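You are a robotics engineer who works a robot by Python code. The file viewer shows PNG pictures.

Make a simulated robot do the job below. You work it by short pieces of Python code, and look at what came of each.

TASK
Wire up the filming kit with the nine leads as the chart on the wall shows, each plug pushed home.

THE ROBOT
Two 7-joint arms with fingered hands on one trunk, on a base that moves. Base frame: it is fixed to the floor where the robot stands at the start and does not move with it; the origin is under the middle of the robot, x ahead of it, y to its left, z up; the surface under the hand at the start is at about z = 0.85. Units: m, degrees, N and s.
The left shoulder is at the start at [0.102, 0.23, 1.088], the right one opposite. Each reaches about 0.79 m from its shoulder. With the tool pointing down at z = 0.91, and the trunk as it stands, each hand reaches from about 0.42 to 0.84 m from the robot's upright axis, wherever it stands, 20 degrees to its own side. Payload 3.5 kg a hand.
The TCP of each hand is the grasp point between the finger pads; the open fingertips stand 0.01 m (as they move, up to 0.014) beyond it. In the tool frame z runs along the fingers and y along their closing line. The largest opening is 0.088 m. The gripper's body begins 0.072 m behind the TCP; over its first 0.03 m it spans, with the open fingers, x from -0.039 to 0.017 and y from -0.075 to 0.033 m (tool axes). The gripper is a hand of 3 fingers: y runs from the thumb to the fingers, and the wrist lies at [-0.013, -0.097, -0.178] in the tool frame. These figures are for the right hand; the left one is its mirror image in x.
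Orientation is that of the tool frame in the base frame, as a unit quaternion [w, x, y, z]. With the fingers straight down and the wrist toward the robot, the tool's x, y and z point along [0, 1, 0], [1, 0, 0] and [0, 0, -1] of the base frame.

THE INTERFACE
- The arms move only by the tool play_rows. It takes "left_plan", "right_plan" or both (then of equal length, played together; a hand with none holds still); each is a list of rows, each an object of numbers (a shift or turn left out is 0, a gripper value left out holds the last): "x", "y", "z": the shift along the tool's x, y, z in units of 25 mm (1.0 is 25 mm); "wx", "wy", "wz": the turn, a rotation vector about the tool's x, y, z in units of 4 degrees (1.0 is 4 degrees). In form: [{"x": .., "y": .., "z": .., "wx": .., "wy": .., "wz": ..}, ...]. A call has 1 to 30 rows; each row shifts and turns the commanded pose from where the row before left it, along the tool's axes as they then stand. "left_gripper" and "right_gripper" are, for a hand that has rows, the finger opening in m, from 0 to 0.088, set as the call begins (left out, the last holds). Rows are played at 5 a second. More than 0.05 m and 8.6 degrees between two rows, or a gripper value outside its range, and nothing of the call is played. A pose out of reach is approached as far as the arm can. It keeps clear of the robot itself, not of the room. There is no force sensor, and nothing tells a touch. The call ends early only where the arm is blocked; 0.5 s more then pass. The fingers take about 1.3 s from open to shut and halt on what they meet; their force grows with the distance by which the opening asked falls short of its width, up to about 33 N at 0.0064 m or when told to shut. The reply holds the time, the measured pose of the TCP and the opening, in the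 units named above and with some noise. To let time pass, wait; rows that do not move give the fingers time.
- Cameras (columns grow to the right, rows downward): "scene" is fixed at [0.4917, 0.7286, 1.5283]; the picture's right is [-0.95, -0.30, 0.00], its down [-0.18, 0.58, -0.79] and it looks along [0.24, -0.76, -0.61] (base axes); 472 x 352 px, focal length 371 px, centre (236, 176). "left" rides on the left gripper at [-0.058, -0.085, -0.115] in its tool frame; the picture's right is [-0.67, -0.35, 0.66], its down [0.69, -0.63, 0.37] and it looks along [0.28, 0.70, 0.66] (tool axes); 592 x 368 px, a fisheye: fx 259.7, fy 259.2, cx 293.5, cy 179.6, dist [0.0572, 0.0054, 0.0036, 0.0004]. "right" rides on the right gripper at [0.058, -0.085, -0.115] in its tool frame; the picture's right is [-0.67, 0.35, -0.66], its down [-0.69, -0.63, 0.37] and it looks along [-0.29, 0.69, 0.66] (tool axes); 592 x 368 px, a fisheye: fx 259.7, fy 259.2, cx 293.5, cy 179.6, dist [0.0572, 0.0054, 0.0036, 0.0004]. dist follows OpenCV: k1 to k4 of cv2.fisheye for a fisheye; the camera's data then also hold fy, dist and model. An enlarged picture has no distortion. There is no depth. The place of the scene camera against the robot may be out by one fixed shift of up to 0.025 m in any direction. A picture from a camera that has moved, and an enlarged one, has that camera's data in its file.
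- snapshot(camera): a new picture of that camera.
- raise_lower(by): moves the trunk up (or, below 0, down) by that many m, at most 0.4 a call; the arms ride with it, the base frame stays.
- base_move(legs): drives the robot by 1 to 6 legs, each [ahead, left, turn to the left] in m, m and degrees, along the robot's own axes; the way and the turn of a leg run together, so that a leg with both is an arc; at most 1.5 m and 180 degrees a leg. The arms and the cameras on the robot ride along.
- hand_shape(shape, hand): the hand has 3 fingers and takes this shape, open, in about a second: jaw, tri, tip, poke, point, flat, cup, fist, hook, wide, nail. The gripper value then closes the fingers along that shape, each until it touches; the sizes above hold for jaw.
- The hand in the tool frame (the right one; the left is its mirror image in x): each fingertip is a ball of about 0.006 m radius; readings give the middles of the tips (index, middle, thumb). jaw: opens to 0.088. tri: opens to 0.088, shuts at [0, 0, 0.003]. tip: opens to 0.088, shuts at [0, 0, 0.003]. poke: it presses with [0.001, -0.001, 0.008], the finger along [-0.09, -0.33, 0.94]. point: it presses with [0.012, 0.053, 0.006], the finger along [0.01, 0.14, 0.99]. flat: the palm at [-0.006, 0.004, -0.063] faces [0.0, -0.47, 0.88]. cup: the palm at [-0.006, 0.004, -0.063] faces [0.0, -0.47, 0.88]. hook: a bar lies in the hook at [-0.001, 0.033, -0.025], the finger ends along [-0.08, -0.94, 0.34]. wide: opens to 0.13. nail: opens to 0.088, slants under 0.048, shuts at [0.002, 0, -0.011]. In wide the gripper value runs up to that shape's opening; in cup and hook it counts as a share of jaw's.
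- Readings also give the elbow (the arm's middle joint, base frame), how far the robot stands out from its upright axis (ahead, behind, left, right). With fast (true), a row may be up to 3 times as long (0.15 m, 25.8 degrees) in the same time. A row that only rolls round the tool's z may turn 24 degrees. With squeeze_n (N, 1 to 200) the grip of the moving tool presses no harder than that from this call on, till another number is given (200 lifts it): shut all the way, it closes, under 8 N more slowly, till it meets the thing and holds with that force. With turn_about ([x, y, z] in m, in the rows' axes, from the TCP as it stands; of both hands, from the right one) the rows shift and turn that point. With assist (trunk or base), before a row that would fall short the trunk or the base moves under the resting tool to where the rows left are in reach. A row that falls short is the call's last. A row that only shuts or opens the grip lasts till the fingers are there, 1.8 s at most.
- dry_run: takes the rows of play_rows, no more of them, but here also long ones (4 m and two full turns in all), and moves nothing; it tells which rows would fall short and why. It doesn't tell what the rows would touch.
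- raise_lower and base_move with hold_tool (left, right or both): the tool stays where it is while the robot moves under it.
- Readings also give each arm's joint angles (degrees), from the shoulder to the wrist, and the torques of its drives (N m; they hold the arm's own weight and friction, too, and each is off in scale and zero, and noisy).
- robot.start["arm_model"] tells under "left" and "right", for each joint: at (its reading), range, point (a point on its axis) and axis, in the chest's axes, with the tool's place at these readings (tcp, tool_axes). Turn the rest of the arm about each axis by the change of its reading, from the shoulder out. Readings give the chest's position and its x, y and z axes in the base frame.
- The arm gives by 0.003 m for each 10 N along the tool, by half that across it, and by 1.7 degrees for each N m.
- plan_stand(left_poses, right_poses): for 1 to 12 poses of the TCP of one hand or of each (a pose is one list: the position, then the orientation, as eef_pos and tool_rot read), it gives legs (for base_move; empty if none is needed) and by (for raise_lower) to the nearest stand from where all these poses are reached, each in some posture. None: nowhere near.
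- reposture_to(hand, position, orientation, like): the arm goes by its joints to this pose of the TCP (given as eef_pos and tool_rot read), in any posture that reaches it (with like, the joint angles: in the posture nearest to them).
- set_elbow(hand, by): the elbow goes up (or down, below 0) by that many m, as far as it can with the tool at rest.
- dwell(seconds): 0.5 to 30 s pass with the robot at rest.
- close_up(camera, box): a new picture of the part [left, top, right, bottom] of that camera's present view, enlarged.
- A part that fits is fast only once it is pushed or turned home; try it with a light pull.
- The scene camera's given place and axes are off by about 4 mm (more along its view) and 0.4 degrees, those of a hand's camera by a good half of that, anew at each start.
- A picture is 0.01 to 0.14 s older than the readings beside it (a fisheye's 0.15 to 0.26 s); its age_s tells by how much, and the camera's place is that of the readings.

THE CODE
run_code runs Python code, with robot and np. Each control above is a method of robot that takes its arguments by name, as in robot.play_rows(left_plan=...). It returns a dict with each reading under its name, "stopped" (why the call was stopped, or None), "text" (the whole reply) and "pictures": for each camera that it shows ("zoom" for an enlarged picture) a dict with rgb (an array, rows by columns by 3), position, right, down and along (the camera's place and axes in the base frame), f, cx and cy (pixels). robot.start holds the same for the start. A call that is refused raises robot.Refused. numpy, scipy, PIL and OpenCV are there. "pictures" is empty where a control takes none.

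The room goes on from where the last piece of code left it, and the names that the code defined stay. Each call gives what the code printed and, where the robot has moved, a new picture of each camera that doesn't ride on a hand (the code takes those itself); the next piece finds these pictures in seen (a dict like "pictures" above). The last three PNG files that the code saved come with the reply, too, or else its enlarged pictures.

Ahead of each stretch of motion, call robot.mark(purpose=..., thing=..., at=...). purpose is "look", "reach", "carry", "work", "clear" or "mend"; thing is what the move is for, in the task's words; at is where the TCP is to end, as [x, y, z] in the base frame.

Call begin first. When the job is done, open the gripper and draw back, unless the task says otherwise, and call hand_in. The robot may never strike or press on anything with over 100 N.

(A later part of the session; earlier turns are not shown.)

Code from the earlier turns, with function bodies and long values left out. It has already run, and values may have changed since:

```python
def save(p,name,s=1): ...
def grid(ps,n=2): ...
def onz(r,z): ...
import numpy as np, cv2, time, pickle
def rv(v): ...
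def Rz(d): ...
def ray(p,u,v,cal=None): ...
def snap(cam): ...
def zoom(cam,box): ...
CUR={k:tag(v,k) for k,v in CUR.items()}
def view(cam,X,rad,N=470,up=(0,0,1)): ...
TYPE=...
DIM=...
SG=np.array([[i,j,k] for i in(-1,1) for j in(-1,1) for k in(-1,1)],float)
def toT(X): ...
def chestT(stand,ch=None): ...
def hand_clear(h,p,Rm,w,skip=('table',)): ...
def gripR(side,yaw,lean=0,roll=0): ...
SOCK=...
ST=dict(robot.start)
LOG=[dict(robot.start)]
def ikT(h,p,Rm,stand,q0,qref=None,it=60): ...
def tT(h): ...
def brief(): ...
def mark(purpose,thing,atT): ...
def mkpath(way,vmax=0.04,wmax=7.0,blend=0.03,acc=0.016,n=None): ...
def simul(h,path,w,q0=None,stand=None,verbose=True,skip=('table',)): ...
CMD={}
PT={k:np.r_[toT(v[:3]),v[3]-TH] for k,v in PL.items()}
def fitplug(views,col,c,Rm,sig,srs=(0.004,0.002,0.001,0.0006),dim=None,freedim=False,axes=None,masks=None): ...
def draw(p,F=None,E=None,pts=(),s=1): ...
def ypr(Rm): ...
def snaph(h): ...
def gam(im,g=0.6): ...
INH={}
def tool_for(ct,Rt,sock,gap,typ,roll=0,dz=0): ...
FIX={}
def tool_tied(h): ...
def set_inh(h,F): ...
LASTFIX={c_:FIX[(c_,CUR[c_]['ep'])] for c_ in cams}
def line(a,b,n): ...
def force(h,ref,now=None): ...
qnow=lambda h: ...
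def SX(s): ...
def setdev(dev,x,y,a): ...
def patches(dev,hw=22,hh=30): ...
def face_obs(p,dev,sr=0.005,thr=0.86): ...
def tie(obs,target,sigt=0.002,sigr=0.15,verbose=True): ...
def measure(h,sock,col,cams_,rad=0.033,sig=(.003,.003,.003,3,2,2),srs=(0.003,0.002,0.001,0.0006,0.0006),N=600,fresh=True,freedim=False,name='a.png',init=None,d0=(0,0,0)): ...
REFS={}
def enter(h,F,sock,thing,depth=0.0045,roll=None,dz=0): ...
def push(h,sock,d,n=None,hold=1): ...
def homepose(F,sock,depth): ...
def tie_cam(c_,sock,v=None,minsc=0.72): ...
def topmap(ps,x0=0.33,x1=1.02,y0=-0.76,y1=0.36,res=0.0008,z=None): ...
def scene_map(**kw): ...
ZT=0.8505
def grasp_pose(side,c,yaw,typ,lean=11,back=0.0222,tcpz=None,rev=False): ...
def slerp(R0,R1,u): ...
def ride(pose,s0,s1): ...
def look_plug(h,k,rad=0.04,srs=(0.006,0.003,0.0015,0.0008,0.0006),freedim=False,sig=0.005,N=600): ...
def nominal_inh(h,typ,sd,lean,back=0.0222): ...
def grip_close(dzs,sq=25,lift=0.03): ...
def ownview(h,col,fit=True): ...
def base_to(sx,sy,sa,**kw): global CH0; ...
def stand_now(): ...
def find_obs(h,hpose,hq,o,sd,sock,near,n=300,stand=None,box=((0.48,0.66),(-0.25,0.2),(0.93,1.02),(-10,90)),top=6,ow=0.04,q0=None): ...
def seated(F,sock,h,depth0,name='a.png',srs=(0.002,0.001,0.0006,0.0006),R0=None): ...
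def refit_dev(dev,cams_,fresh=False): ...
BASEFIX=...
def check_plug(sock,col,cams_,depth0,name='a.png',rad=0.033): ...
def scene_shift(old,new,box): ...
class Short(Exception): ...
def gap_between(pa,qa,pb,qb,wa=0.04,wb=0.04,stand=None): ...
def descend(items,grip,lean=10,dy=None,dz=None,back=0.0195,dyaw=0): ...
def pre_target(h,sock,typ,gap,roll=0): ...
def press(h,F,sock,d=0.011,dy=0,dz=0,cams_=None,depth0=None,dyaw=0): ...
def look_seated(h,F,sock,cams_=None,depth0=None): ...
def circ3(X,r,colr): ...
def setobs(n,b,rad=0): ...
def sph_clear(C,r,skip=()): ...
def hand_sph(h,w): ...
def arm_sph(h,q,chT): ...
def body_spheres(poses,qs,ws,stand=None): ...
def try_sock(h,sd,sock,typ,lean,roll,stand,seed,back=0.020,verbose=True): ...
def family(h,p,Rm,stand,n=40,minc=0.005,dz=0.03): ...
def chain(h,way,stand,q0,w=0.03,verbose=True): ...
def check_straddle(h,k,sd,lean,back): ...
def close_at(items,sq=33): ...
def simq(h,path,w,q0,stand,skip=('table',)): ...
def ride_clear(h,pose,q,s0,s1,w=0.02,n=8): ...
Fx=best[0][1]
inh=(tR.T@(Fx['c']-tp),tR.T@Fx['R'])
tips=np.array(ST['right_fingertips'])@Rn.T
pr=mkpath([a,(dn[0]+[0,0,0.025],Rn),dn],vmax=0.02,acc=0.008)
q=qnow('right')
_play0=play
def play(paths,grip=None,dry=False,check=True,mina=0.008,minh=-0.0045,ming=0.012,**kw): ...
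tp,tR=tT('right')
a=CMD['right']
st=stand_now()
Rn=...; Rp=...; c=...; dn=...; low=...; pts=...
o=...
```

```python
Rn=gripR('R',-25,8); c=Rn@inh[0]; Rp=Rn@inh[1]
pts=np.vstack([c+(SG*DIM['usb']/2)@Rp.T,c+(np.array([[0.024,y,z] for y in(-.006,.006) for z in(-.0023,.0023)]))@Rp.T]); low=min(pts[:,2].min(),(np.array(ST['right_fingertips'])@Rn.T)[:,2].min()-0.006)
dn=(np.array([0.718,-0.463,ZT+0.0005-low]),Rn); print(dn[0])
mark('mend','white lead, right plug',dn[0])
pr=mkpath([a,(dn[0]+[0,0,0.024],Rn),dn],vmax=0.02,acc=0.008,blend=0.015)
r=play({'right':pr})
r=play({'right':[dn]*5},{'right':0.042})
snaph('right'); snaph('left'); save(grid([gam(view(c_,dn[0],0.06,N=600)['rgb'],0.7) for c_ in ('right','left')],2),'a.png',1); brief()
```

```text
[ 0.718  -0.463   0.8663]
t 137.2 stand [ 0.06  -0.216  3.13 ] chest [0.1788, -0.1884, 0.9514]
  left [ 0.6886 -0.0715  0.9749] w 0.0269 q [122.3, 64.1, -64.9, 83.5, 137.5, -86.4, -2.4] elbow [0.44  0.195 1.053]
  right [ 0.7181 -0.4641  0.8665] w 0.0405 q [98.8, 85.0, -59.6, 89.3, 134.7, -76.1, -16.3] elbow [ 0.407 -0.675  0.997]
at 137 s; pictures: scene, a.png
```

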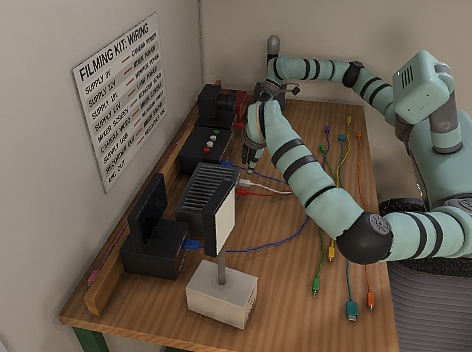

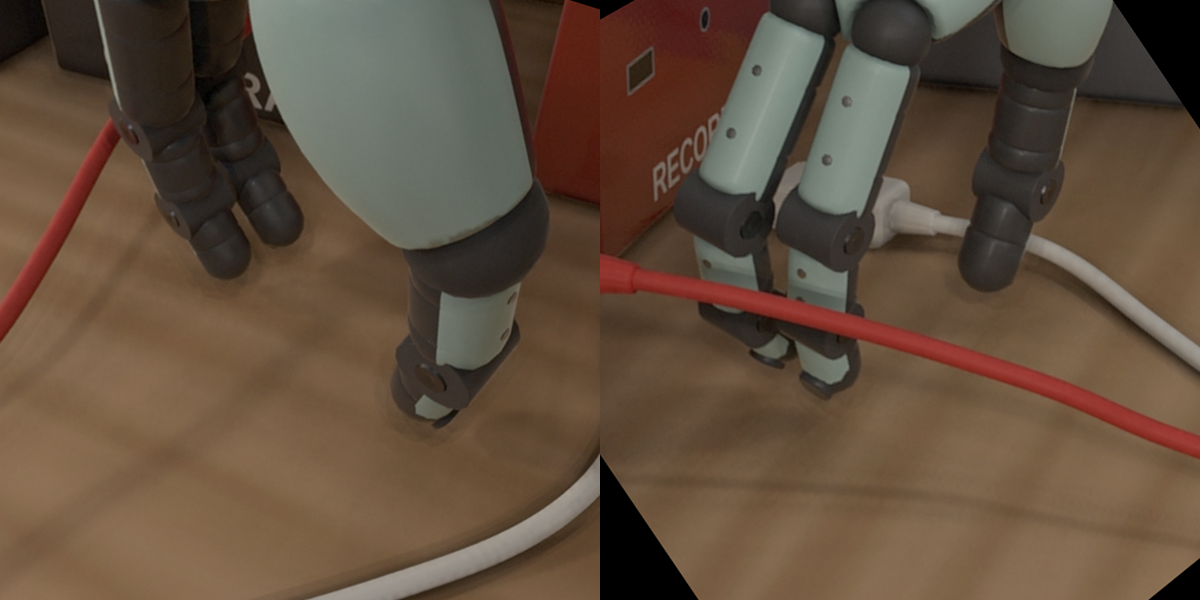

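```python
snap('scene'); ims=[]
for c_ in ('right','left','scene'):
    v=view(c_,[0.74,-0.53,0.856],0.07,N=470); ims.append(v)
save(grid([gam(v['rgb'],0.7) for v in ims],3),'a.png',1); save(gam(CUR['right']['rgb'],0.7),'b.png',2)
```

```text
at 137 s; pictures: a.png, b.png
```

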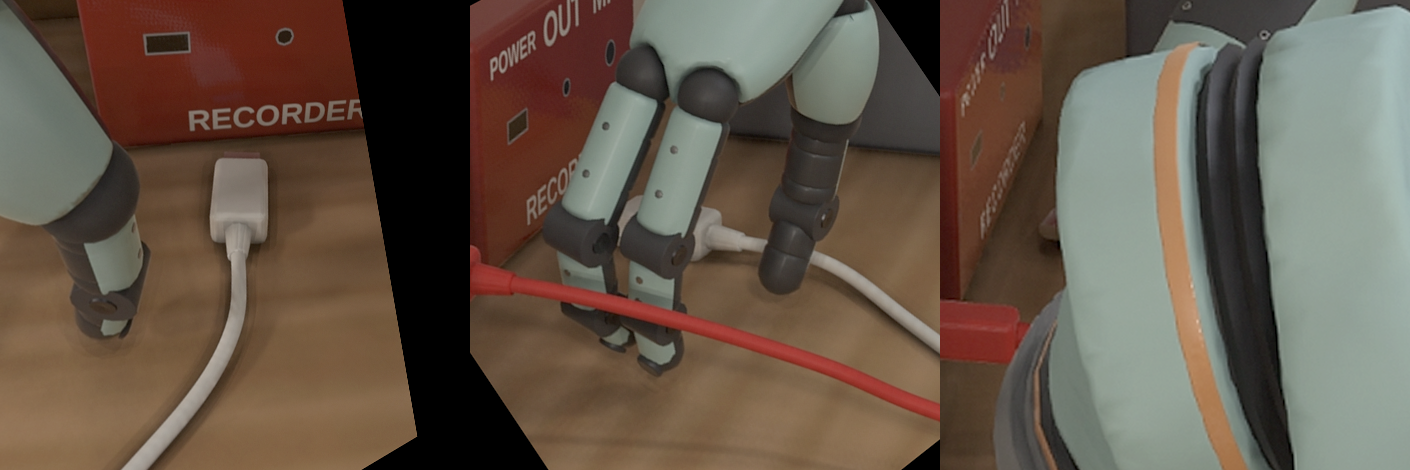

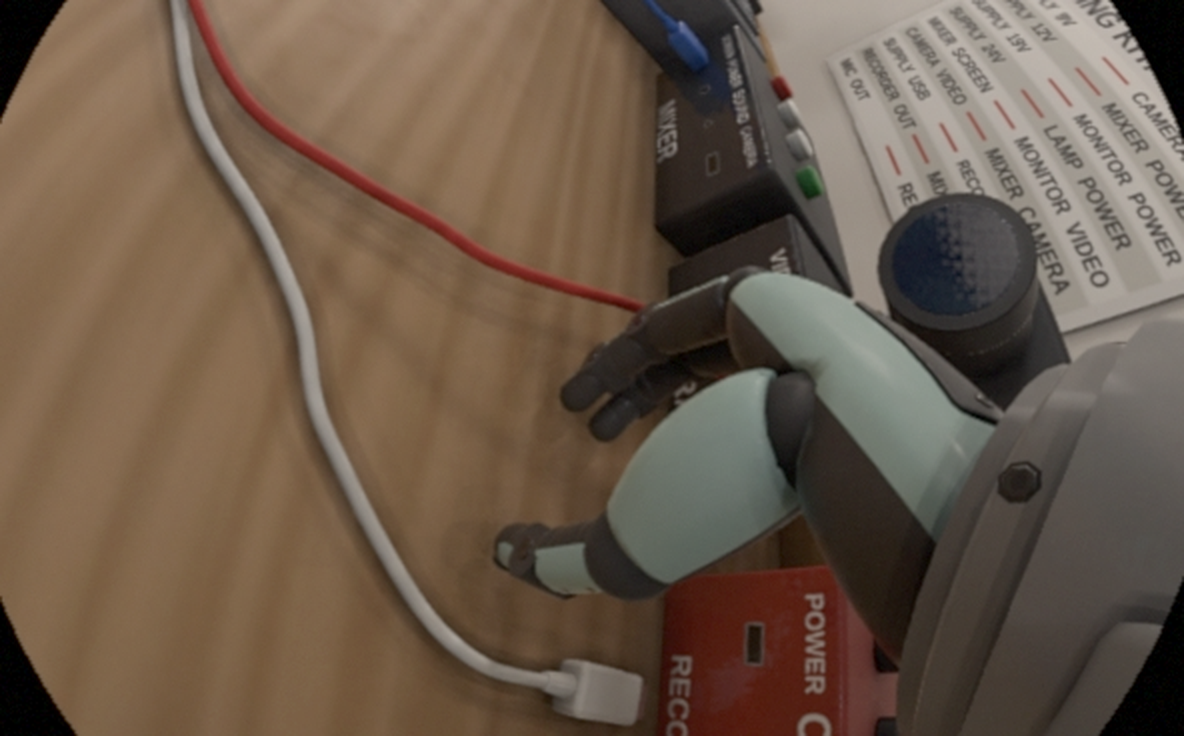

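```python
v=ims[0]; X=onz(ray(v,238,190),0.8605); print(X)
PT['whiteR']=np.r_[X[:2],0.855,5]
F,img=look_plug('right','whiteR',sig=0.008); save(img,'a.png',1)
st=stand_now(); a=CMD['right']
for lean,roll,dyaw in ((7,0,0),(7,5,5),(4,5,8),(7,8,8),(4,8,8),(7,12,5),(7,25,0)):
    yw=PT['whiteR'][3]; Rm=gripR('R',yw+dyaw,lean,roll); p=np.r_[PT['whiteR'][:2],0.8612]-Rz(yw)[:,0]*0.0045
    o=simq('right',mkpath([a,(a[0]+[0.02,0,0.03],Rm),(p+[0,0,0.03],Rm),(p,Rm)]),0.034,qnow('right'),st); print(lean,roll,dyaw,o[1:3],round(o[3],4),np.degrees(o[0]).round(0),o[5].round(3))
```

```text
[ 0.755  -0.5335  0.8605]
whiteR [ 0.7572 -0.5347  0.8553] [-10.63  -0.     0.  ] [(140, 93, 0.09)] [29.9 16.7 11.6]
7 0 0 ((-0.0247, 'micH', 41, 6), (-0.0245, 'micH', 15, 6)) 0.0001 [ 100.   76.  -58.   59.  152. -100.  -40.] [ 0.446 -0.645  0.978]
7 5 5 ((-0.0082, 'micH', 41, 7), (-0.0098, 'micH', 14, 7)) 0.0001 [ 103.   74.  -59.   56.  152. -106.  -40.] [ 0.456 -0.633  0.983]
4 5 8 ((-0.003, 'micH', 41, 7), (-0.0091, 'micH', 14, 7)) 0.0001 [ 105.   70.  -61.   49.  156. -114.  -40.] [ 0.469 -0.618  0.984]
7 8 8 ((0.0019, 'micH', 41, 7), (-0.0013, 'micH', 14, 7)) 0.0001 [ 105.   72.  -60.   55.  151. -110.  -41.] [ 0.461 -0.627  0.985]
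4 8 8 ((0.0057, 'micH', 41, 7), (-0.0001, 'micH', 14, 7)) 0.0001 [ 106.   70.  -62.   51.  154. -114.  -39.] [ 0.47  -0.616  0.987]
7 12 5 ((0.0143, 'micH', 41, 7), (0.0113, 'micH', 14, 7)) 0.0002 [ 106.   73.  -62.   58.  147. -108.  -37.] [ 0.461 -0.627  0.989]
7 25 0 ((0.0176, 'rec', 15, 8), (0.0219, 'wallR', 6, 0)) 0.0002 [ 110.   70.  -67.   61.  138. -111.  -26.] [ 0.47  -0.613  1.   ]
at 137 s; pictures: a.png
```

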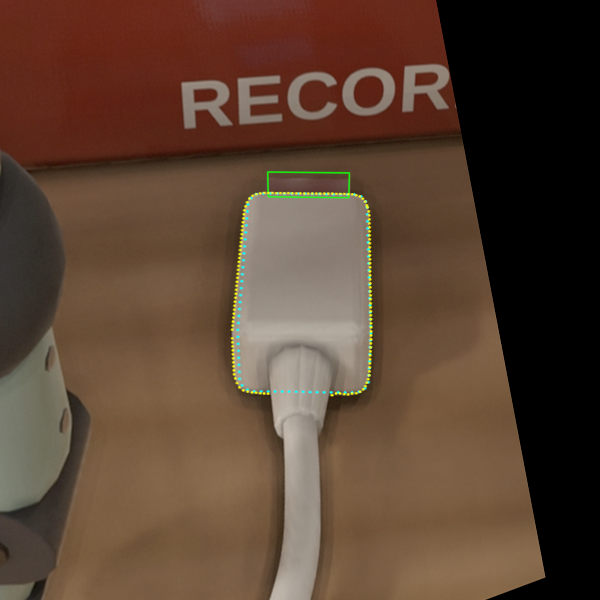

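```python
def look_tied(h,k,sock,cams_=None,rad=0.04,srs=(0.005,0.003,0.0015,0.0008,0.0006),fresh=True):
    typ=TYPE[k[:-1]]; c=np.r_[PT[k][:2],ZT+DIM[typ][2]/2]; V=[]
    for c_ in cams_ or [h]:
        if fresh: snaph(c_) if c_!='scene' else snap(c_)
        FIX[(c_,CUR[c_]['ep'])]=LASTFIX.get(c_,BASEFIX[c_])*np.array([1,1,1,0,0,0])
        if tie_cam(c_,sock): LASTFIX[c_]=FIX[(c_,CUR[c_]['ep'])]
        V.append(view(c_,c,rad,N=600))
    F=fitplug(V,k[:-1],c,Rz(PT[k][3]),[.005,.005,.0015,.01,.01,10],srs=srs); PT[k]=np.r_[F['c'],ypr(F['R'])[0]]
    tp,tR=tool_tied(h); tips=np.array(ST[h+'_fingertips'])@tR.T+tp
    print(k,F['c'],ypr(F['R']),F['info'],'tool',tp,'cmd',CMD[h][0].round(4),'in tool',(tR.T@(F['c']-tp)*1000).round(1),ypr(tR.T@F['R']),'tips in plug frame',((tips-F['c'])@F['R']*1000).round(1).tolist())
    return F,grid([gam(draw(v,F,e),0.7) for v,e in zip(V,F['E'])],len(V))
F,img=look_tied('right','whiteR','recPOWER',['right','left']); save(img,'a.png',1)
off=tool_tied('right')[0]-CMD['right'][0]; print(off)
yw=PT['whiteR'][3]; Rm=gripR('R',yw+4,8,11)
tipsT=np.array([[0.005,0.022,0.0033],[-0.009,0.022,0.0035],[0,-0.023,0.0022]]); mid=np.array([0,0,0.003])
p=F['c']-Rz(yw)[:,0]*0.004-Rm@mid; p[2]=ZT+0.0062-(tipsT@Rm.T)[:,2].min(); g1=(p-off,Rm); print(g1[0])
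way=[a,(a[0]+[0.002,0,0.02],slerp(a[1],Rm,0.3)),(g1[0]+[-0.003,0.012,0.028],gripR('R',yw+4,8,13)),(g1[0]+[0,0.001,0.016],Rm),g1]
pr=mkpath(way,vmax=0.02,acc=0.008,blend=0.015); print(simq('right',pr,0.034,qnow('right'),st)[1:],len(pr))
```

```text
tie right [] 45 patches [ 0.8  3.6 -2.4] [ 0.04 -0.04  0.03] rms 0.78
  tie left [] 60 patches [ 0.8  2.  -0.2] [ 0.07 -0.09  0.14] rms 0.39
whiteR [ 0.7553 -0.5302  0.8551] [-11.49   0.     0.  ] [(145, 131, 0.08), (52, 47, 0.12)] tool [ 0.72   -0.4609  0.8641] cmd [ 0.718  -0.463   0.8663] in tool [-59.2 -48.2  17.4] [ 166.68   -7.72 -178.1 ] tips in plug frame [[-46.8, 87.5, 3.9], [-33.5, 85.2, 6.7], [-53.7, 34.1, 7.9]]
[ 0.002   0.0021 -0.0021]
[ 0.7491 -0.5309  0.8669]
((0.0124, 'micH', 41, 7), (0.0117, 'micH', 14, 7), np.float64(0.00019151659786258754), np.float64(17.176462924469774), array([ 0.4536, -0.6343,  0.9908])) 8
at 137 s; pictures: a.png
```

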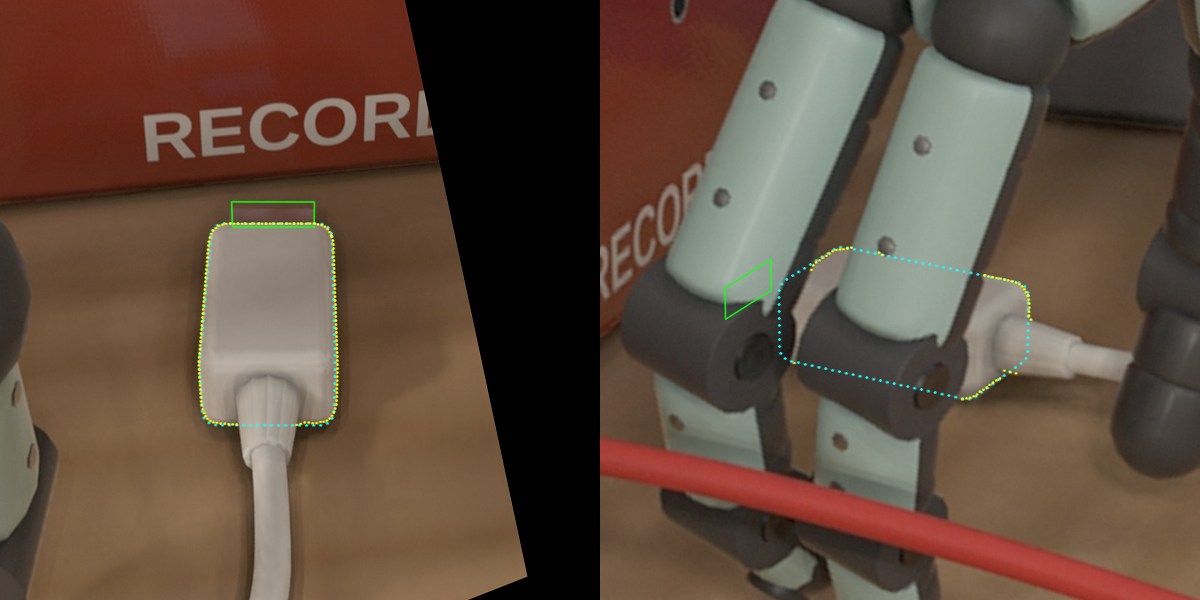

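```python
Rm=gripR('R',yw+4,9,9)
p=F['c']-Rz(yw)[:,0]*0.004-Rm@mid; p[2]=ZT+0.0064-(tipsT@Rm.T)[:,2].min(); g1=(p-off,Rm); print(g1[0])
way=[a,(a[0]+[0.002,0,0.02],slerp(a[1],Rm,0.3)),(g1[0]+[-0.003,0.010,0.030],gripR('R',yw+4,9,11)),(g1[0]+[0,0.0005,0.018],Rm),g1]
pr=mkpath(way,vmax=0.016,acc=0.006,blend=0.012); print(simq('right',pr,0.034,qnow('right'),st)[1:],len(pr))
snap('scene'); MIC0=zoom('scene',[250,25,300,115])
mark('mend','white lead, right plug',g1[0])
r=play({'right':pr},{'right':0.033})
F,img=look_tied('right','whiteR','recPOWER',['right','left']); save(img,'a.png',1)
```

```text
[ 0.749  -0.531   0.8664]
((0.0054, 'micH', 41, 9), (0.0055, 'micH', 15, 9), np.float64(0.00012941509929919858), np.float64(16.806801656044918), array([ 0.4493, -0.6395,  0.9885])) 10
  tie right [] 17 patches [-0.   1.2 -4.6] [-0.03 -0.03  0.03] rms 0.7
  tie left [] 48 patches [ 1.2  2.  -0.4] [ 0.04 -0.09  0.11] rms 0.42
whiteR [ 0.7551 -0.5301  0.8551] [-11.3   0.   -0. ] [(147, 140, 0.03), (75, 60, 0.09)] tool [ 0.7501 -0.5299  0.8633] cmd [ 0.749  -0.531   0.8664] in tool [-3.7  1.7  8.7] [-175.82   -9.52 -171.51] tips in plug frame [[-11.3, 19.9, 0.8], [3.0, 21.8, 3.3], [-3.3, -23.6, 10.0]]
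at 140 s; pictures: scene, a.png
```

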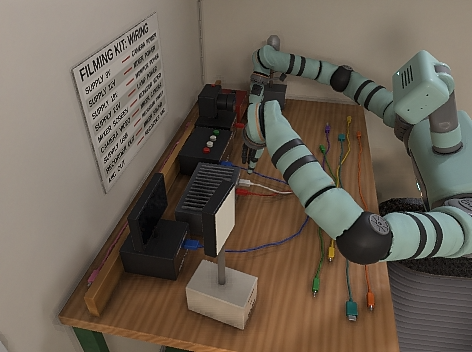

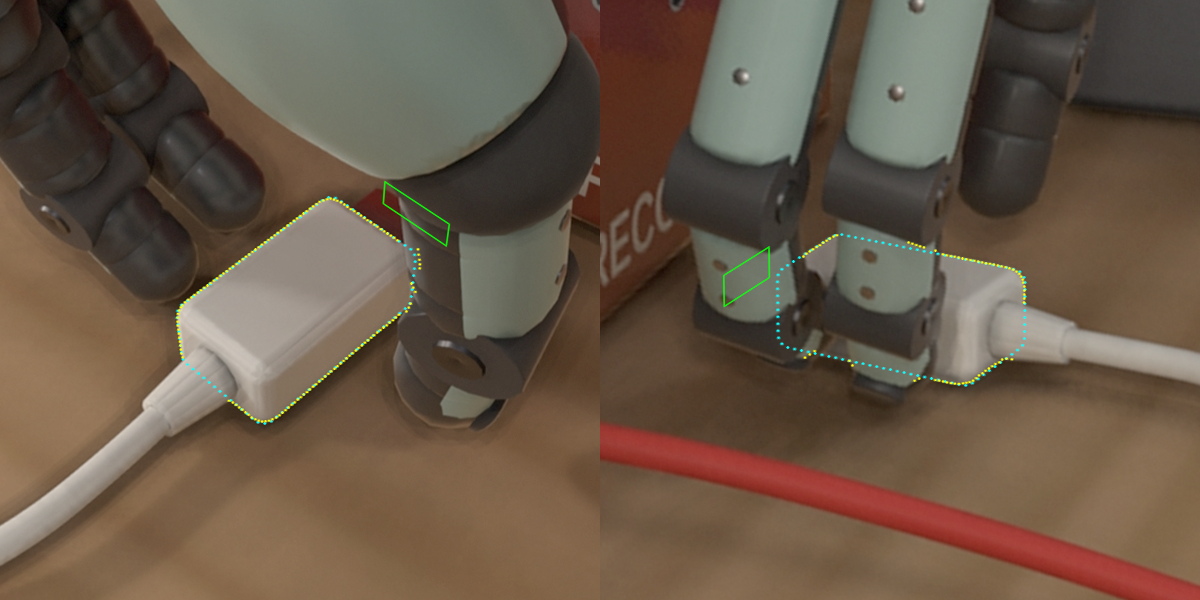

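```python
a=CMD['right']; zi=(a[0]+a[1]@np.array(ST['right_fingertips'][0]))[2]-0.0003; it=np.array([0.0055,0.0165,0.0035]); y0=ypr(F['R'])[0]+4
def sw(s):
    Rm=gripR('R',y0+s/0.044*5,9,9*max(0,1-s/0.028)); p=a[0]+np.array([0.1*s-0.12*s*s/0.044,s,0]); p[2]=zi-(Rm@it)[2]; return p,Rm
pr=[sw(0)]*2+[sw(s) for s in (0.002,0.006,0.012,0.019,0.026,0.033,0.039,0.043,0.044)]
print(simq('right',pr,0.021,qnow('right'),st)[1:])
r=play({'right':pr},{'right':0.021})
PT['whiteR'][:2]+=(pr[-1][0]-a[0])[:2]; PT['whiteR'][3]+=6
F,img=look_tied('right','whiteR','recPOWER',['right','left']); save(img,'a.png',1)
```

```text
((0.0037, 'micH', 41, 6), (0.0039, 'micH', 15, 6), np.float64(0.00016624748785653212), np.float64(12.591741984485736), array([ 0.4546, -0.6363,  0.9737]))
  tie right [] 42 patches [-0.1  0.7 -2.2] [ 0.08 -0.16 -0.08] rms 0.86
  tie left [] 25 patches [0.6 3.1 0.3] [ 0.11 -0.15  0.12] rms 0.34
whiteR [ 0.7487 -0.4895  0.8579] [-12.1  -0.   -0. ] [(33, 14, 0.38), (39, 29, 0.11)] tool [ 0.7506 -0.4865  0.8607] cmd [ 0.7481 -0.487   0.8632] in tool [ 2.1 -3.1  2.4] [-170.15   -8.9   178.52] tips in plug frame [[-5.9, 18.6, -1.2], [8.1, 20.9, 1.0], [4.4, -13.3, 0.9]]
at 143 s; pictures: scene, a.png
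```

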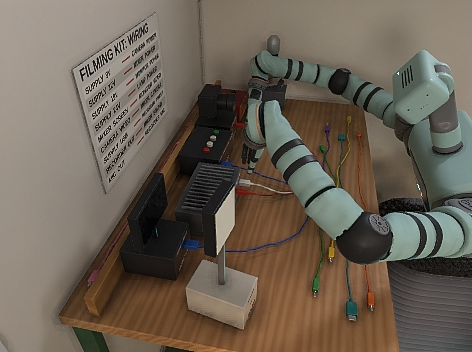

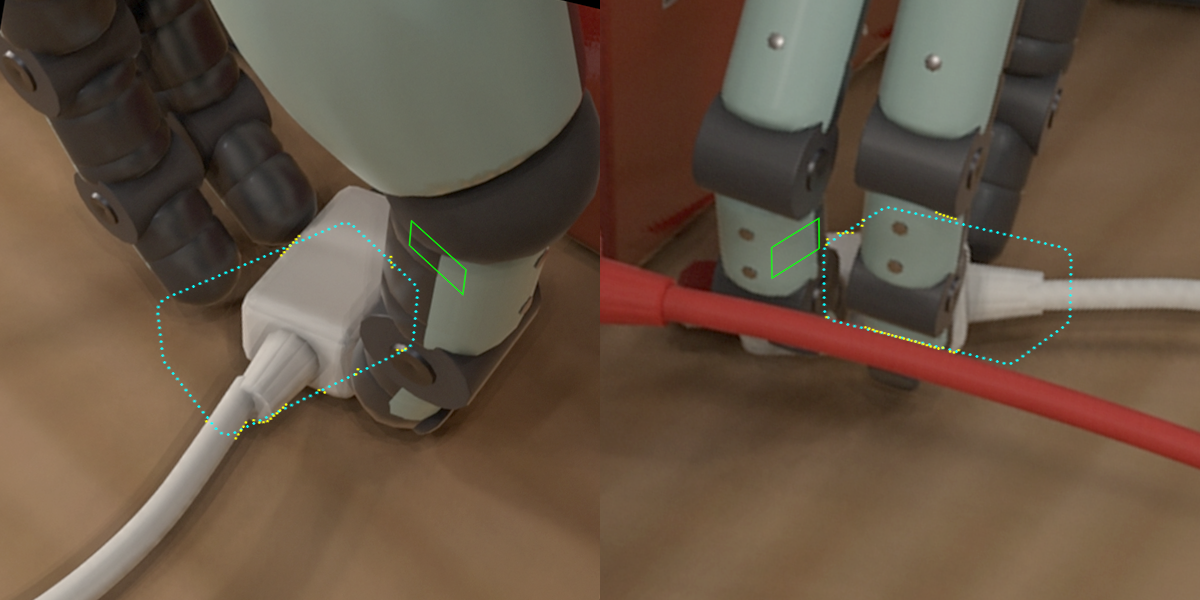

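```python
PT['whiteR']=np.array([0.762,-0.484,0.855,18]); F,img=look_tied('right','whiteR','recPOWER',['right','left'],fresh=False); save(img,'a.png',1); brief()
```

```text
tie right [] 42 patches [-0.1  0.7 -2.2] [ 0.09 -0.17 -0.08] rms 0.86
  tie left [] 25 patches [0.5 3.3 0.4] [ 0.11 -0.15  0.12] rms 0.34
whiteR [ 0.7609 -0.489   0.8566] [13.86 -0.   -0.  ] [(80, 73, 0.05), (37, 21, 0.22)] tool [ 0.7506 -0.4865  0.8607] cmd [ 0.7481 -0.487   0.8632] in tool [-9.7 -2.1  5.7] [ 163.58   -8.65 -177.41] tips in plug frame [[-9.1, 21.7, 0.2], [4.4, 17.7, 2.4], [-13.8, -11.5, 2.3]]
t 142.6 stand [ 0.06  -0.216  3.13 ] chest [0.1789, -0.1883, 0.9516]
  left [ 0.6887 -0.0715  0.9749] w 0.0269 q [122.3, 64.1, -64.9, 83.6, 137.5, -86.3, -2.4] elbow [0.435 0.194 1.048]
  right [ 0.7497 -0.4875  0.8632] w 0.0219 q [100.1, 74.1, -57.1, 64.6, 151.6, -98.6, -41.8] elbow [ 0.449 -0.639  0.981]
at 143 s; pictures: a.png
```

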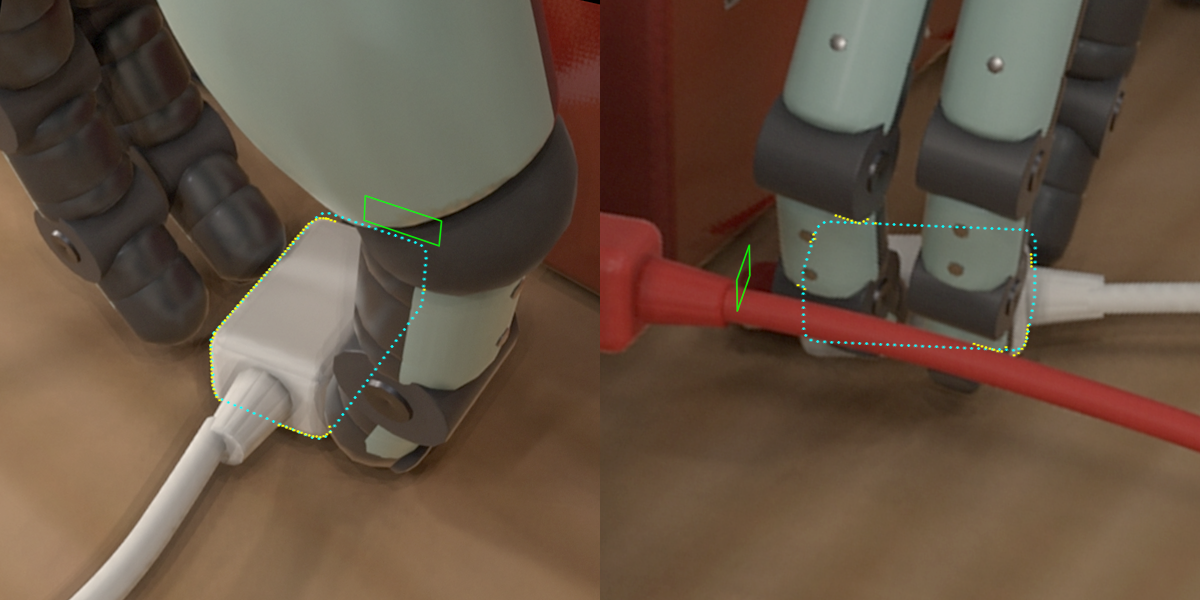

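```python
a=CMD['right']; t=(a[0]+[0.006,0.0005,0],Rz(9)@a[1])
r=play({'right':[a]*2+line(a,t,3)+[t]},{'right':0.033})
F,img=look_tied('right','whiteR','recPOWER',['right','left']); save(img,'a.png',1); brief()
```

```text
tie right [] 39 patches [ 0.4  2.6 -2.4] [ 0.09 -0.19  0.02] rms 0.9
  tie left [] 21 patches [0.5 4.  0.4] [ 0.13 -0.14  0.11] rms 0.39
whiteR [ 0.7608 -0.4871  0.855 ] [19.93  0.   -0.  ] [(100, 89, 0.07), (50, 32, 0.18)] tool [ 0.7558 -0.4835  0.8611] cmd [ 0.7541 -0.4865  0.8632] in tool [-3.5 -4.2  6.8] [ 166.73   -9.01 -177.86] tips in plug frame [[-2.8, 27.5, 2.5], [10.7, 24.4, 4.4], [-8.1, -17.0, 4.3]]
t 144.6 stand [ 0.06  -0.216  3.13 ] chest [0.1789, -0.1883, 0.9517]
  left [ 0.6885 -0.0715  0.9751] w 0.0269 q [122.3, 64.1, -64.9, 83.6, 137.5, -86.3, -2.4] elbow [0.435 0.194 1.048]
  right [ 0.7558 -0.4857  0.8634] w 0.0326 q [102.2, 69.2, -56.8, 55.7, 156.9, -109.3, -47.4] elbow [ 0.471 -0.618  0.98 ]
at 145 s; pictures: scene, a.png
```

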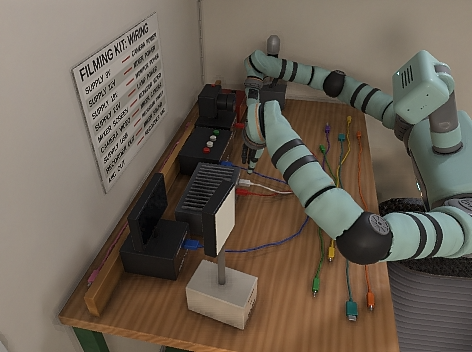

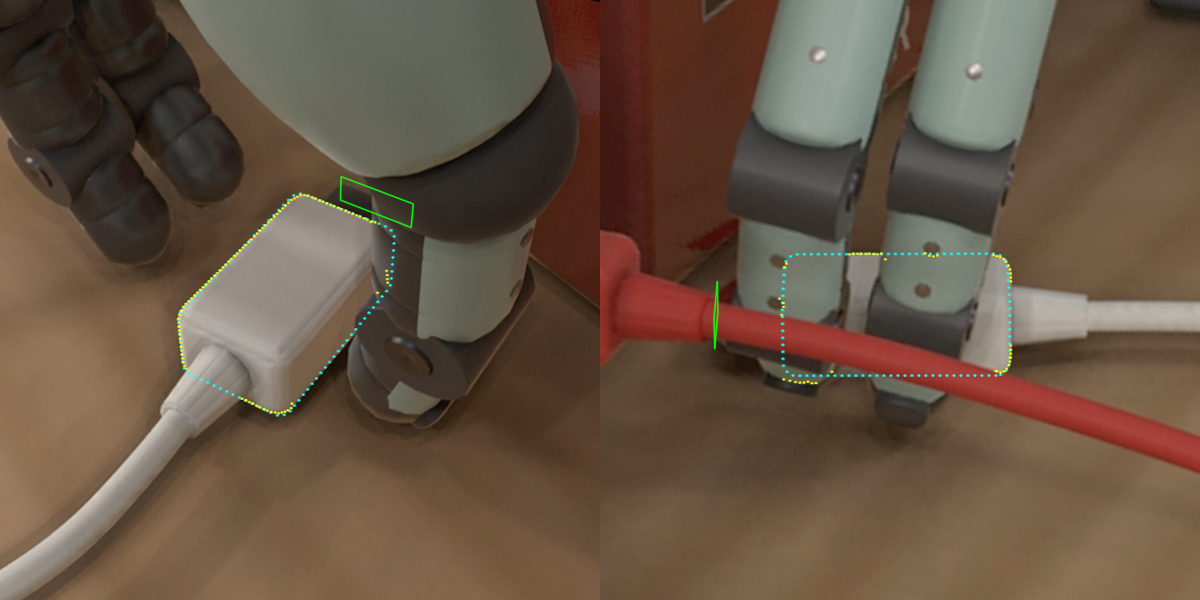

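```python
a=CMD['right']; t=(a[0]+[-0.0005,-0.0018,-0.002],Rz(4.5)@a[1])
r=play({'right':[t]*5},{'right':0.0},squeeze_n=30); print(ST['right_width'],ST['right_fingertips'])
PT['whiteR'][3]=10
F,img=look_tied('right','whiteR','recPOWER',['right','left']); save(img,'a.png',1)
```

```text
0.013 [[0.0066, 0.0093, 0.0028], [-0.0104, 0.0107, 0.0031], [-0.0002, -0.0128, 0.0019]]
  tie right [] 42 patches [-1.3  2.7 -1.3] [ 0.04 -0.2  -0.01] rms 0.94
  tie left [] 30 patches [ 1.1  2.8 -1.3] [ 0.1  -0.03  0.09] rms 0.47
whiteR [ 0.7614 -0.4891  0.8553] [15.95  0.   -0.  ] [(82, 74, 0.04), (53, 31, 0.25)] tool [ 0.7545 -0.4858  0.8591] cmd [ 0.7536 -0.4883  0.8612] in tool [-5.4 -4.6  4.7] [ 175.3    -9.14 -179.16] tips in plug frame [[-11.0, 14.9, -0.1], [5.9, 14.9, 2.3], [-6.2, -7.7, 1.9]]
at 146 s; pictures: scene, a.png
```

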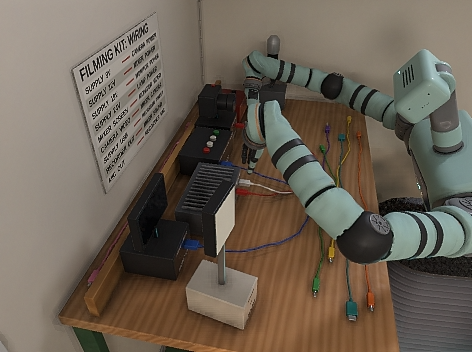

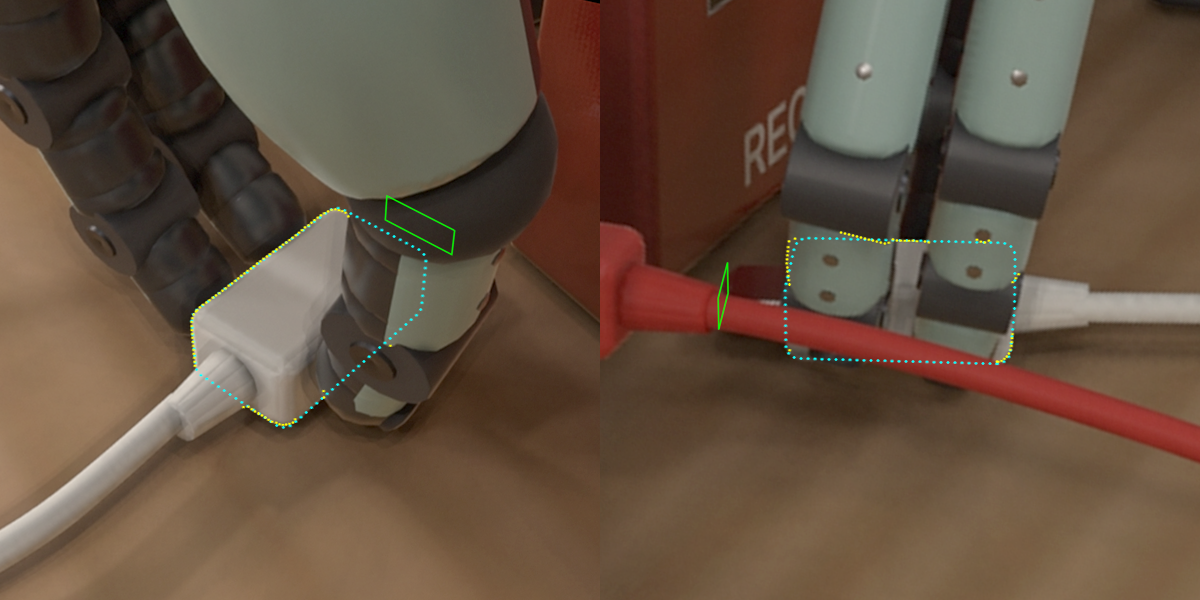

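```python
set_inh('right',F); st=stand_now()
for gap,roll in ((0.007,0),(0.007,-2.5),(-0.009,0),(-0.009,-1.5)):
    t=tool_for(*INH['right'],'recPOWER',gap,'usb',roll); q,e=ikT('right',*t,st,qnow('right')); print(gap,roll,hand_clear('right',*t,0.013,('table','rec')),sph_clear(*arm_sph('right',q,chestT(st))[:2]),np.degrees(q).round(0),e)
t=tool_for(*INH['right'],'recPOWER',0.007,'usb',-2.5); qR,e=ikT('right',*t,st,qnow('right'))
o=find_obs('right',t,qR,'left','L','recPOWER',CMD['left'][0],n=500,box=((0.56,0.76),(-0.40,-0.15),(0.93,1.0),(-5,60)),top=10,ow=0.027)
```

```text
0.007 0 (0.0021, 'micH', 41) (0.0018, 'micH', 14) [ 103.   72.  -53.   56.  151. -106.  -37.] 0.00014632515435491307
0.007 -2.5 (0.0098, 'micH', 41) (0.0091, 'micH', 14) [ 104.   72.  -54.   57.  149. -106.  -36.] 1.940470859369705e-06
-0.009 0 (0.0076, 'micH', 41) (0.0033, 'micH', 14) [ 106.   68.  -54.   48.  150. -109.  -39.] 0.00011968544013128377
-0.009 -1.5 (0.012, 'micH', 41) (0.0076, 'micH', 14) [ 107.   68.  -54.   49.  149. -109.  -39.] 0.000158153289211805
0.0029 [ 0.62  -0.384  0.961] 47 {'scene': [0.0102, 0.0044], 'other': [0.0042, 0.0047], 'px': [275.0, 127.0], 'dist': np.float64(0.36), 'graze': 54, 'elev': 29}
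0.0029 [ 0.649 -0.39   0.955] 55 {'scene': [0.0102, 0.0044], 'other': [0.0053, 0.0055], 'px': [295.0, 109.0], 'dist': np.float64(0.33), 'graze': 53, 'elev': 31}
0.0029 [ 0.64  -0.389  0.951] 51 {'scene': [0.0102, 0.0044], 'other': [0.0046, 0.0049], 'px': [283.0, 116.0], 'dist': np.float64(0.34), 'graze': 54, 'elev': 29}
0.0028 [ 0.61  -0.388  0.976] 57 {'scene': [0.0102, 0.0044], 'other': [0.0066, 0.006], 'px': [293.0, 112.0], 'dist': np.float64(0.37), 'graze': 55, 'elev': 31}
0.0028 [ 0.596 -0.39   0.986] 50 {'scene': [0.0102, 0.0044], 'other': [0.0062, 0.0058], 'px': [283.0, 132.0], 'dist': np.float64(0.39), 'graze': 54, 'elev': 31}
0.0026 [ 0.593 -0.376  0.939] 50 {'scene': [0.0102, 0.0044], 'other': [0.0044, 0.0037], 'px': [257.0, 114.0], 'dist': np.float64(0.38), 'graze': 58, 'elev': 24}
0.0024 [ 0.624 -0.351  0.97 ] 58 {'scene': [0.0102, 0.0044], 'other': [0.0032, 0.0046], 'px': [304.0, 84.0], 'dist': np.float64(0.37), 'graze': 52, 'elev': 30}
0.002 [ 0.672 -0.399  0.93 ] 46 {'scene': [0.0102, 0.0044], 'other': [0.0032, 0.0043], 'px': [275.0, 123.0], 'dist': np.float64(0.3), 'graze': 53, 'elev': 29}
0.0019 [ 0.616 -0.372  0.965] 44 {'scene': [0.0102, 0.0044], 'other': [0.0029, 0.0041], 'px': [273.0, 129.0], 'dist': np.float64(0.38), 'graze': 53, 'elev': 29}
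0.0016 [ 0.642 -0.346  0.95 ] 60 {'scene': [0.0102, 0.0044], 'other': [0.0023, 0.0034], 'px': [307.0, 67.0], 'dist': np.float64(0.34), 'graze': 52, 'elev': 29}
at 146 s; pictures: none, as the robot has not moved
```

```python
a=CMD['right']; off=tool_tied('right')[0]-a[0]; t=tool_for(*INH['right'],'recPOWER',0.009,'usb',-2.5); pre=(t[0]-off*0.8,t[1]); print(off)
ob=(np.array([0.632,-0.385,0.96]),gripR('L',50,10)); b=CMD['left']
pl=mkpath([b,(np.array([0.645,-0.24,0.975]),slerp(b[1],ob[1],0.55)),ob],vmax=0.04)
pr=mkpath([a,(a[0]+[-0.003,-0.003,0.02],slerp(a[1],pre[1],0.4)),(pre[0]+[-0.002,0.002,0],pre[1]),pre],vmax=0.015,acc=0.006,blend=0.012,n=len(pl))
simul('left',pl,0.027); simul('right',pr,0.013)
mark('carry','white lead, right plug',pre[0])
r=play({'left':pl+[ob],'right':pr+[pre]}); print(ST['right_width'])
F=measure('right','recPOWER','white',['left','right','scene'])
```

```text
[ 0.0008  0.0025 -0.0021]
left 11 rows; hand (0.0464, 'supply', 12, 0) arm (0.0894, 'table', 2, 0) ikerr 0.0002 margin (22, 1, 10) q [148.  16. -84.  63. 116. -81.  60.] elbow [ 0.449 -0.068  1.105]
right 11 rows; hand (0.0073, 'micH', 41, 10) arm (0.0074, 'micH', 14, 10) ikerr 0.0002 margin (6, 5, 0) q [ 104.   72.  -54.   58.  149. -107.  -36.] elbow [ 0.459 -0.628  0.987]
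0.0094
  tie left [] 18 patches [ 1.2 -1.2 -2.2] [ 0.   -0.01  0.02] rms 0.12
  tie right [] 30 patches [-1.   2.9 -1.6] [ 0.02 -0.12  0.01] rms 0.54
  NOT TIED scene
  sigma tip mm [0.09 0.1  0.1 ] deg [0.5 0.2 0.2] fix {'left': [1.0, -1.1, -2.0], 'right': [-1.0, 3.0, -1.6], 'scene': [-0.8, -1.7, -0.6]}
tip-socket mm [-7.29 -0.45 -0.16] ypr [-3.03 -0.75 -3.52] [(98, 93, 0.04), (89, 80, 0.1), (93, 62, 0.2)] D [29.9 16.7 11.6] in tool [-5.5 -3.2  4.8] [178.64  -8.95 178.88]
at 149 s; pictures: scene, a.png
```

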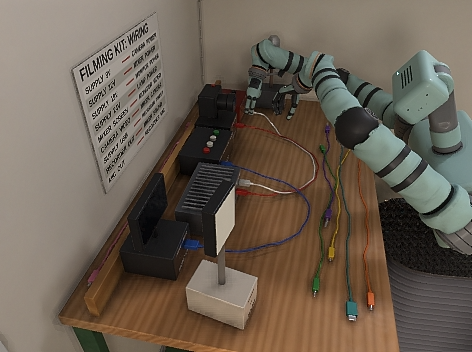

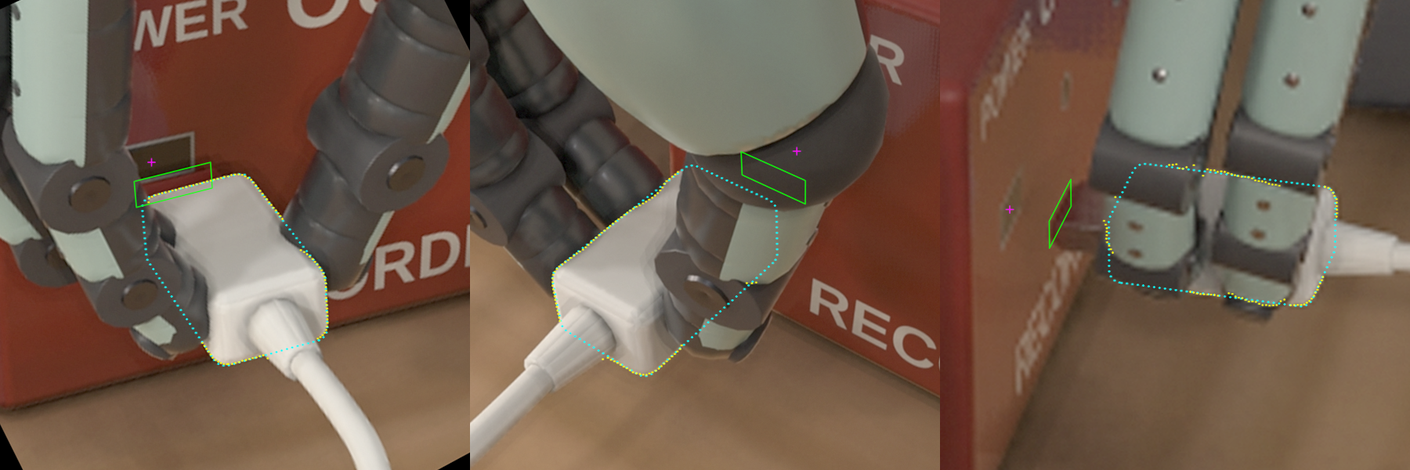

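```python
print(ST['right_fingertips'])
enter('right',F,'recPOWER','white lead, plug into RECORDER POWER',roll=-1.0); print(ST['right_width'],ST['right_fingertips'])
F=measure('right','recPOWER','white',['left','right'],d0=(-0.001,0,0))
```

```text
[[0.0046, 0.01, 0.0023], [-0.0098, 0.0118, 0.0027], [-0.0002, -0.0128, 0.0019]]
force [ 7.  -1.3  0.4]
0.0092 [[0.0045, 0.0098, 0.003], [-0.0086, 0.0107, 0.0035], [0.0019, -0.013, 0.0018]]
  tie left [] 19 patches [ 1.9  1.  -0.9] [-0.03 -0.04  0.07] rms 0.15
  tie right [] 31 patches [-0.5  2.  -1.9] [-0.   -0.12  0.  ] rms 0.56
  sigma tip mm [0.09 0.14 0.13] deg [0.6 0.2 0.2] fix {'left': [1.9, 1.0, -0.9], 'right': [-0.5, 2.0, -1.9]}
tip-socket mm [ 0.46 -1.56  0.72] ypr [-5.24  0.25  0.41] [(86, 80, 0.04), (91, 80, 0.05)] D [29.9 16.7 11.6] in tool [-4.6 -3.8  4.7] [-176.45   -9.09  179.76]
at 151 s; pictures: scene, a.png
```

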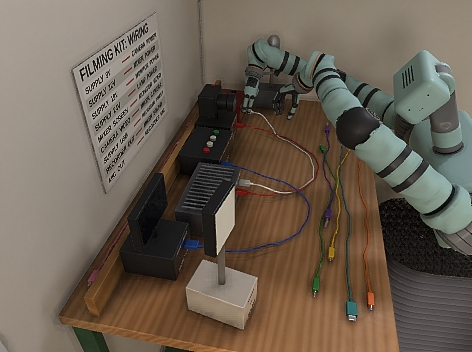

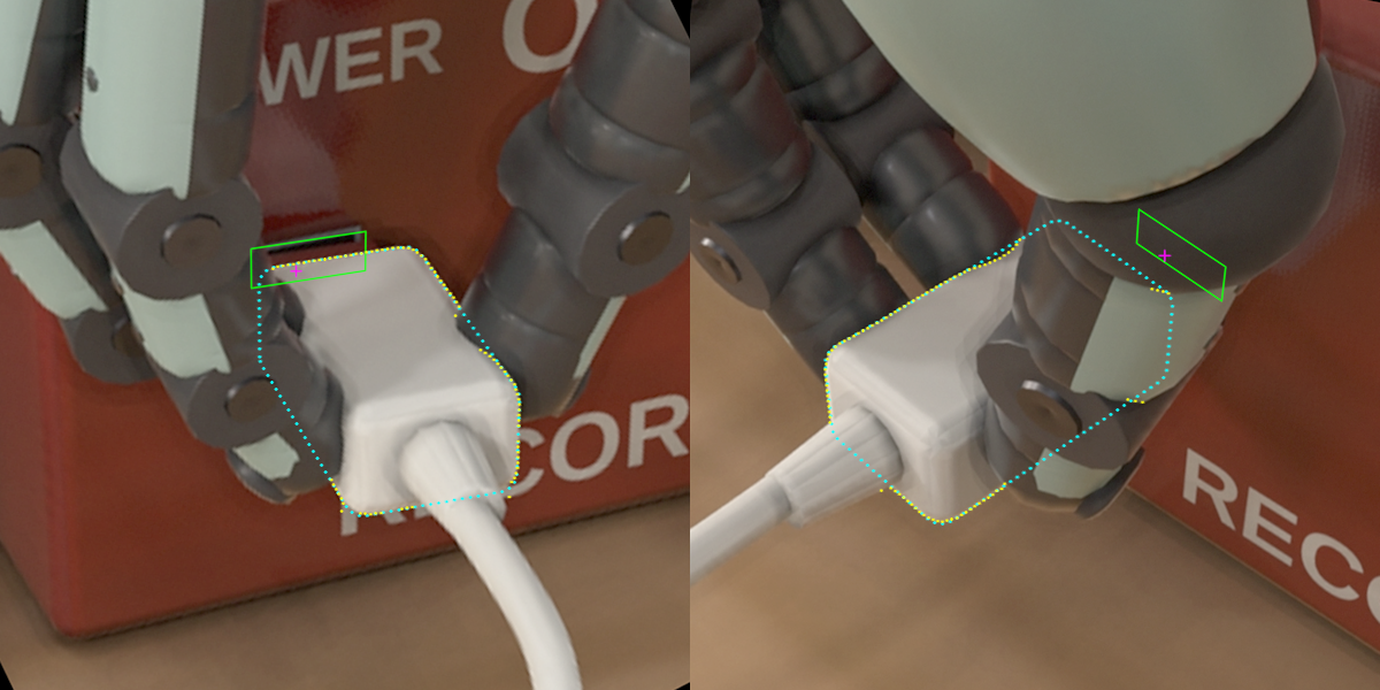

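```python
snap('scene'); tie_cam('scene','recPOWER'); ims=[]
for c_ in ('left','scene','right'):
    v=view(c_,SX('recPOWER')-[0.003,0,0],0.014,N=470); im=gam(v['rgb'],0.55); ims.append(im)
v=view('left',SX('recPOWER')-[0.003,0,0],0.014,N=470); ims.append(gam(draw(v,F,pts=[SX('recPOWER')]),0.55))
save(grid(ims,2),'a.png',1.2)
```

```text
NOT TIED scene
at 151 s; pictures: a.png
```

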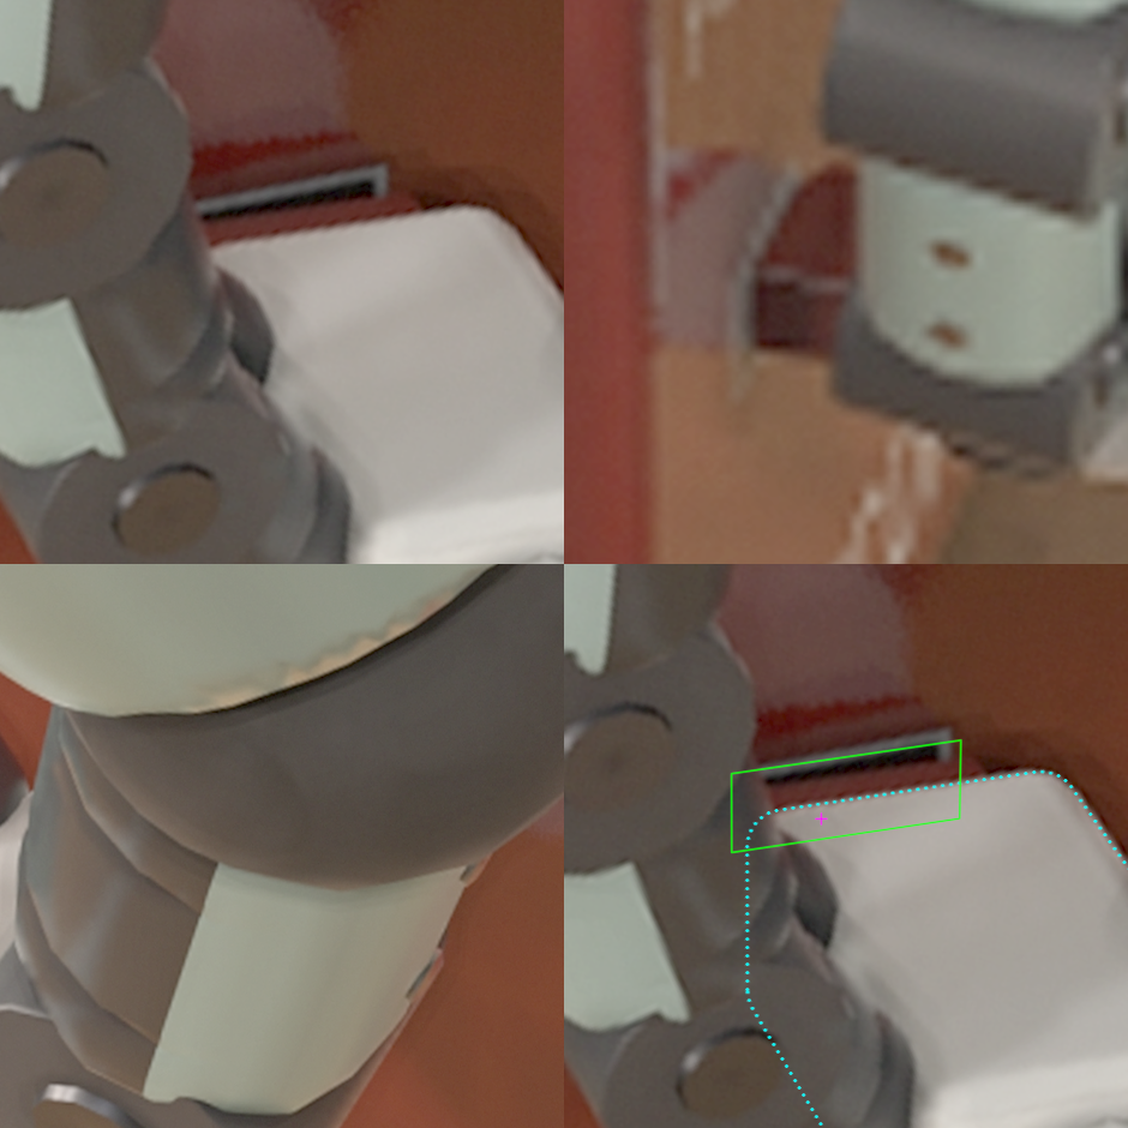

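```python
set_inh('right',F); a=CMD['right']; t=(a[0]+[-0.0062,0.0012,0],Rz(1.5)@a[1])
r=play({'right':line(a,t,3)+[t]}); print(force('right',REFS['right']),ST['right_width'])
F=measure('right','recPOWER','white',['left','right'])
def closeup(F,sock,cams_,rad=0.014,name='b.png'):
    ims=[]
    for c_ in cams_:
        v=view(c_,SX(sock)-Rz(SOCK[sock][2])[:,0]*0.003,rad,N=470)
        if v is not None: ims.append(gam(draw(v,F,pts=[SX(sock)]),0.55))
    save(grid(ims,len(ims)),name,1)
snap('scene'); FIX[('scene',CUR['scene']['ep'])]=LASTFIX['scene']*np.array([1,1,1,0,0,0]); closeup(F,'recPOWER',['left','scene'])
```

```text
[-1.3 -1.6  2.1] 0.0092
  tie left [] 19 patches [ 0.6  0.4 -2.7] [0.05 0.02 0.03] rms 0.09
  tie right [] 30 patches [-0.8  2.6 -2.1] [ 0.1  -0.11  0.02] rms 0.57
  sigma tip mm [0.1  0.14 0.12] deg [0.7 0.3 0.2] fix {'left': [0.3, 0.5, -2.6], 'right': [-0.8, 2.6, -2.1]}
tip-socket mm [-1.45  1.41  0.76] ypr [-2.38 -1.58  0.08] [(93, 83, 0.04), (90, 76, 0.12)] D [29.9 16.7 11.6] in tool [-5.6 -4.1  4.2] [-177.62   -7.05  179.75]
at 152 s; pictures: scene, a.png, b.png
```

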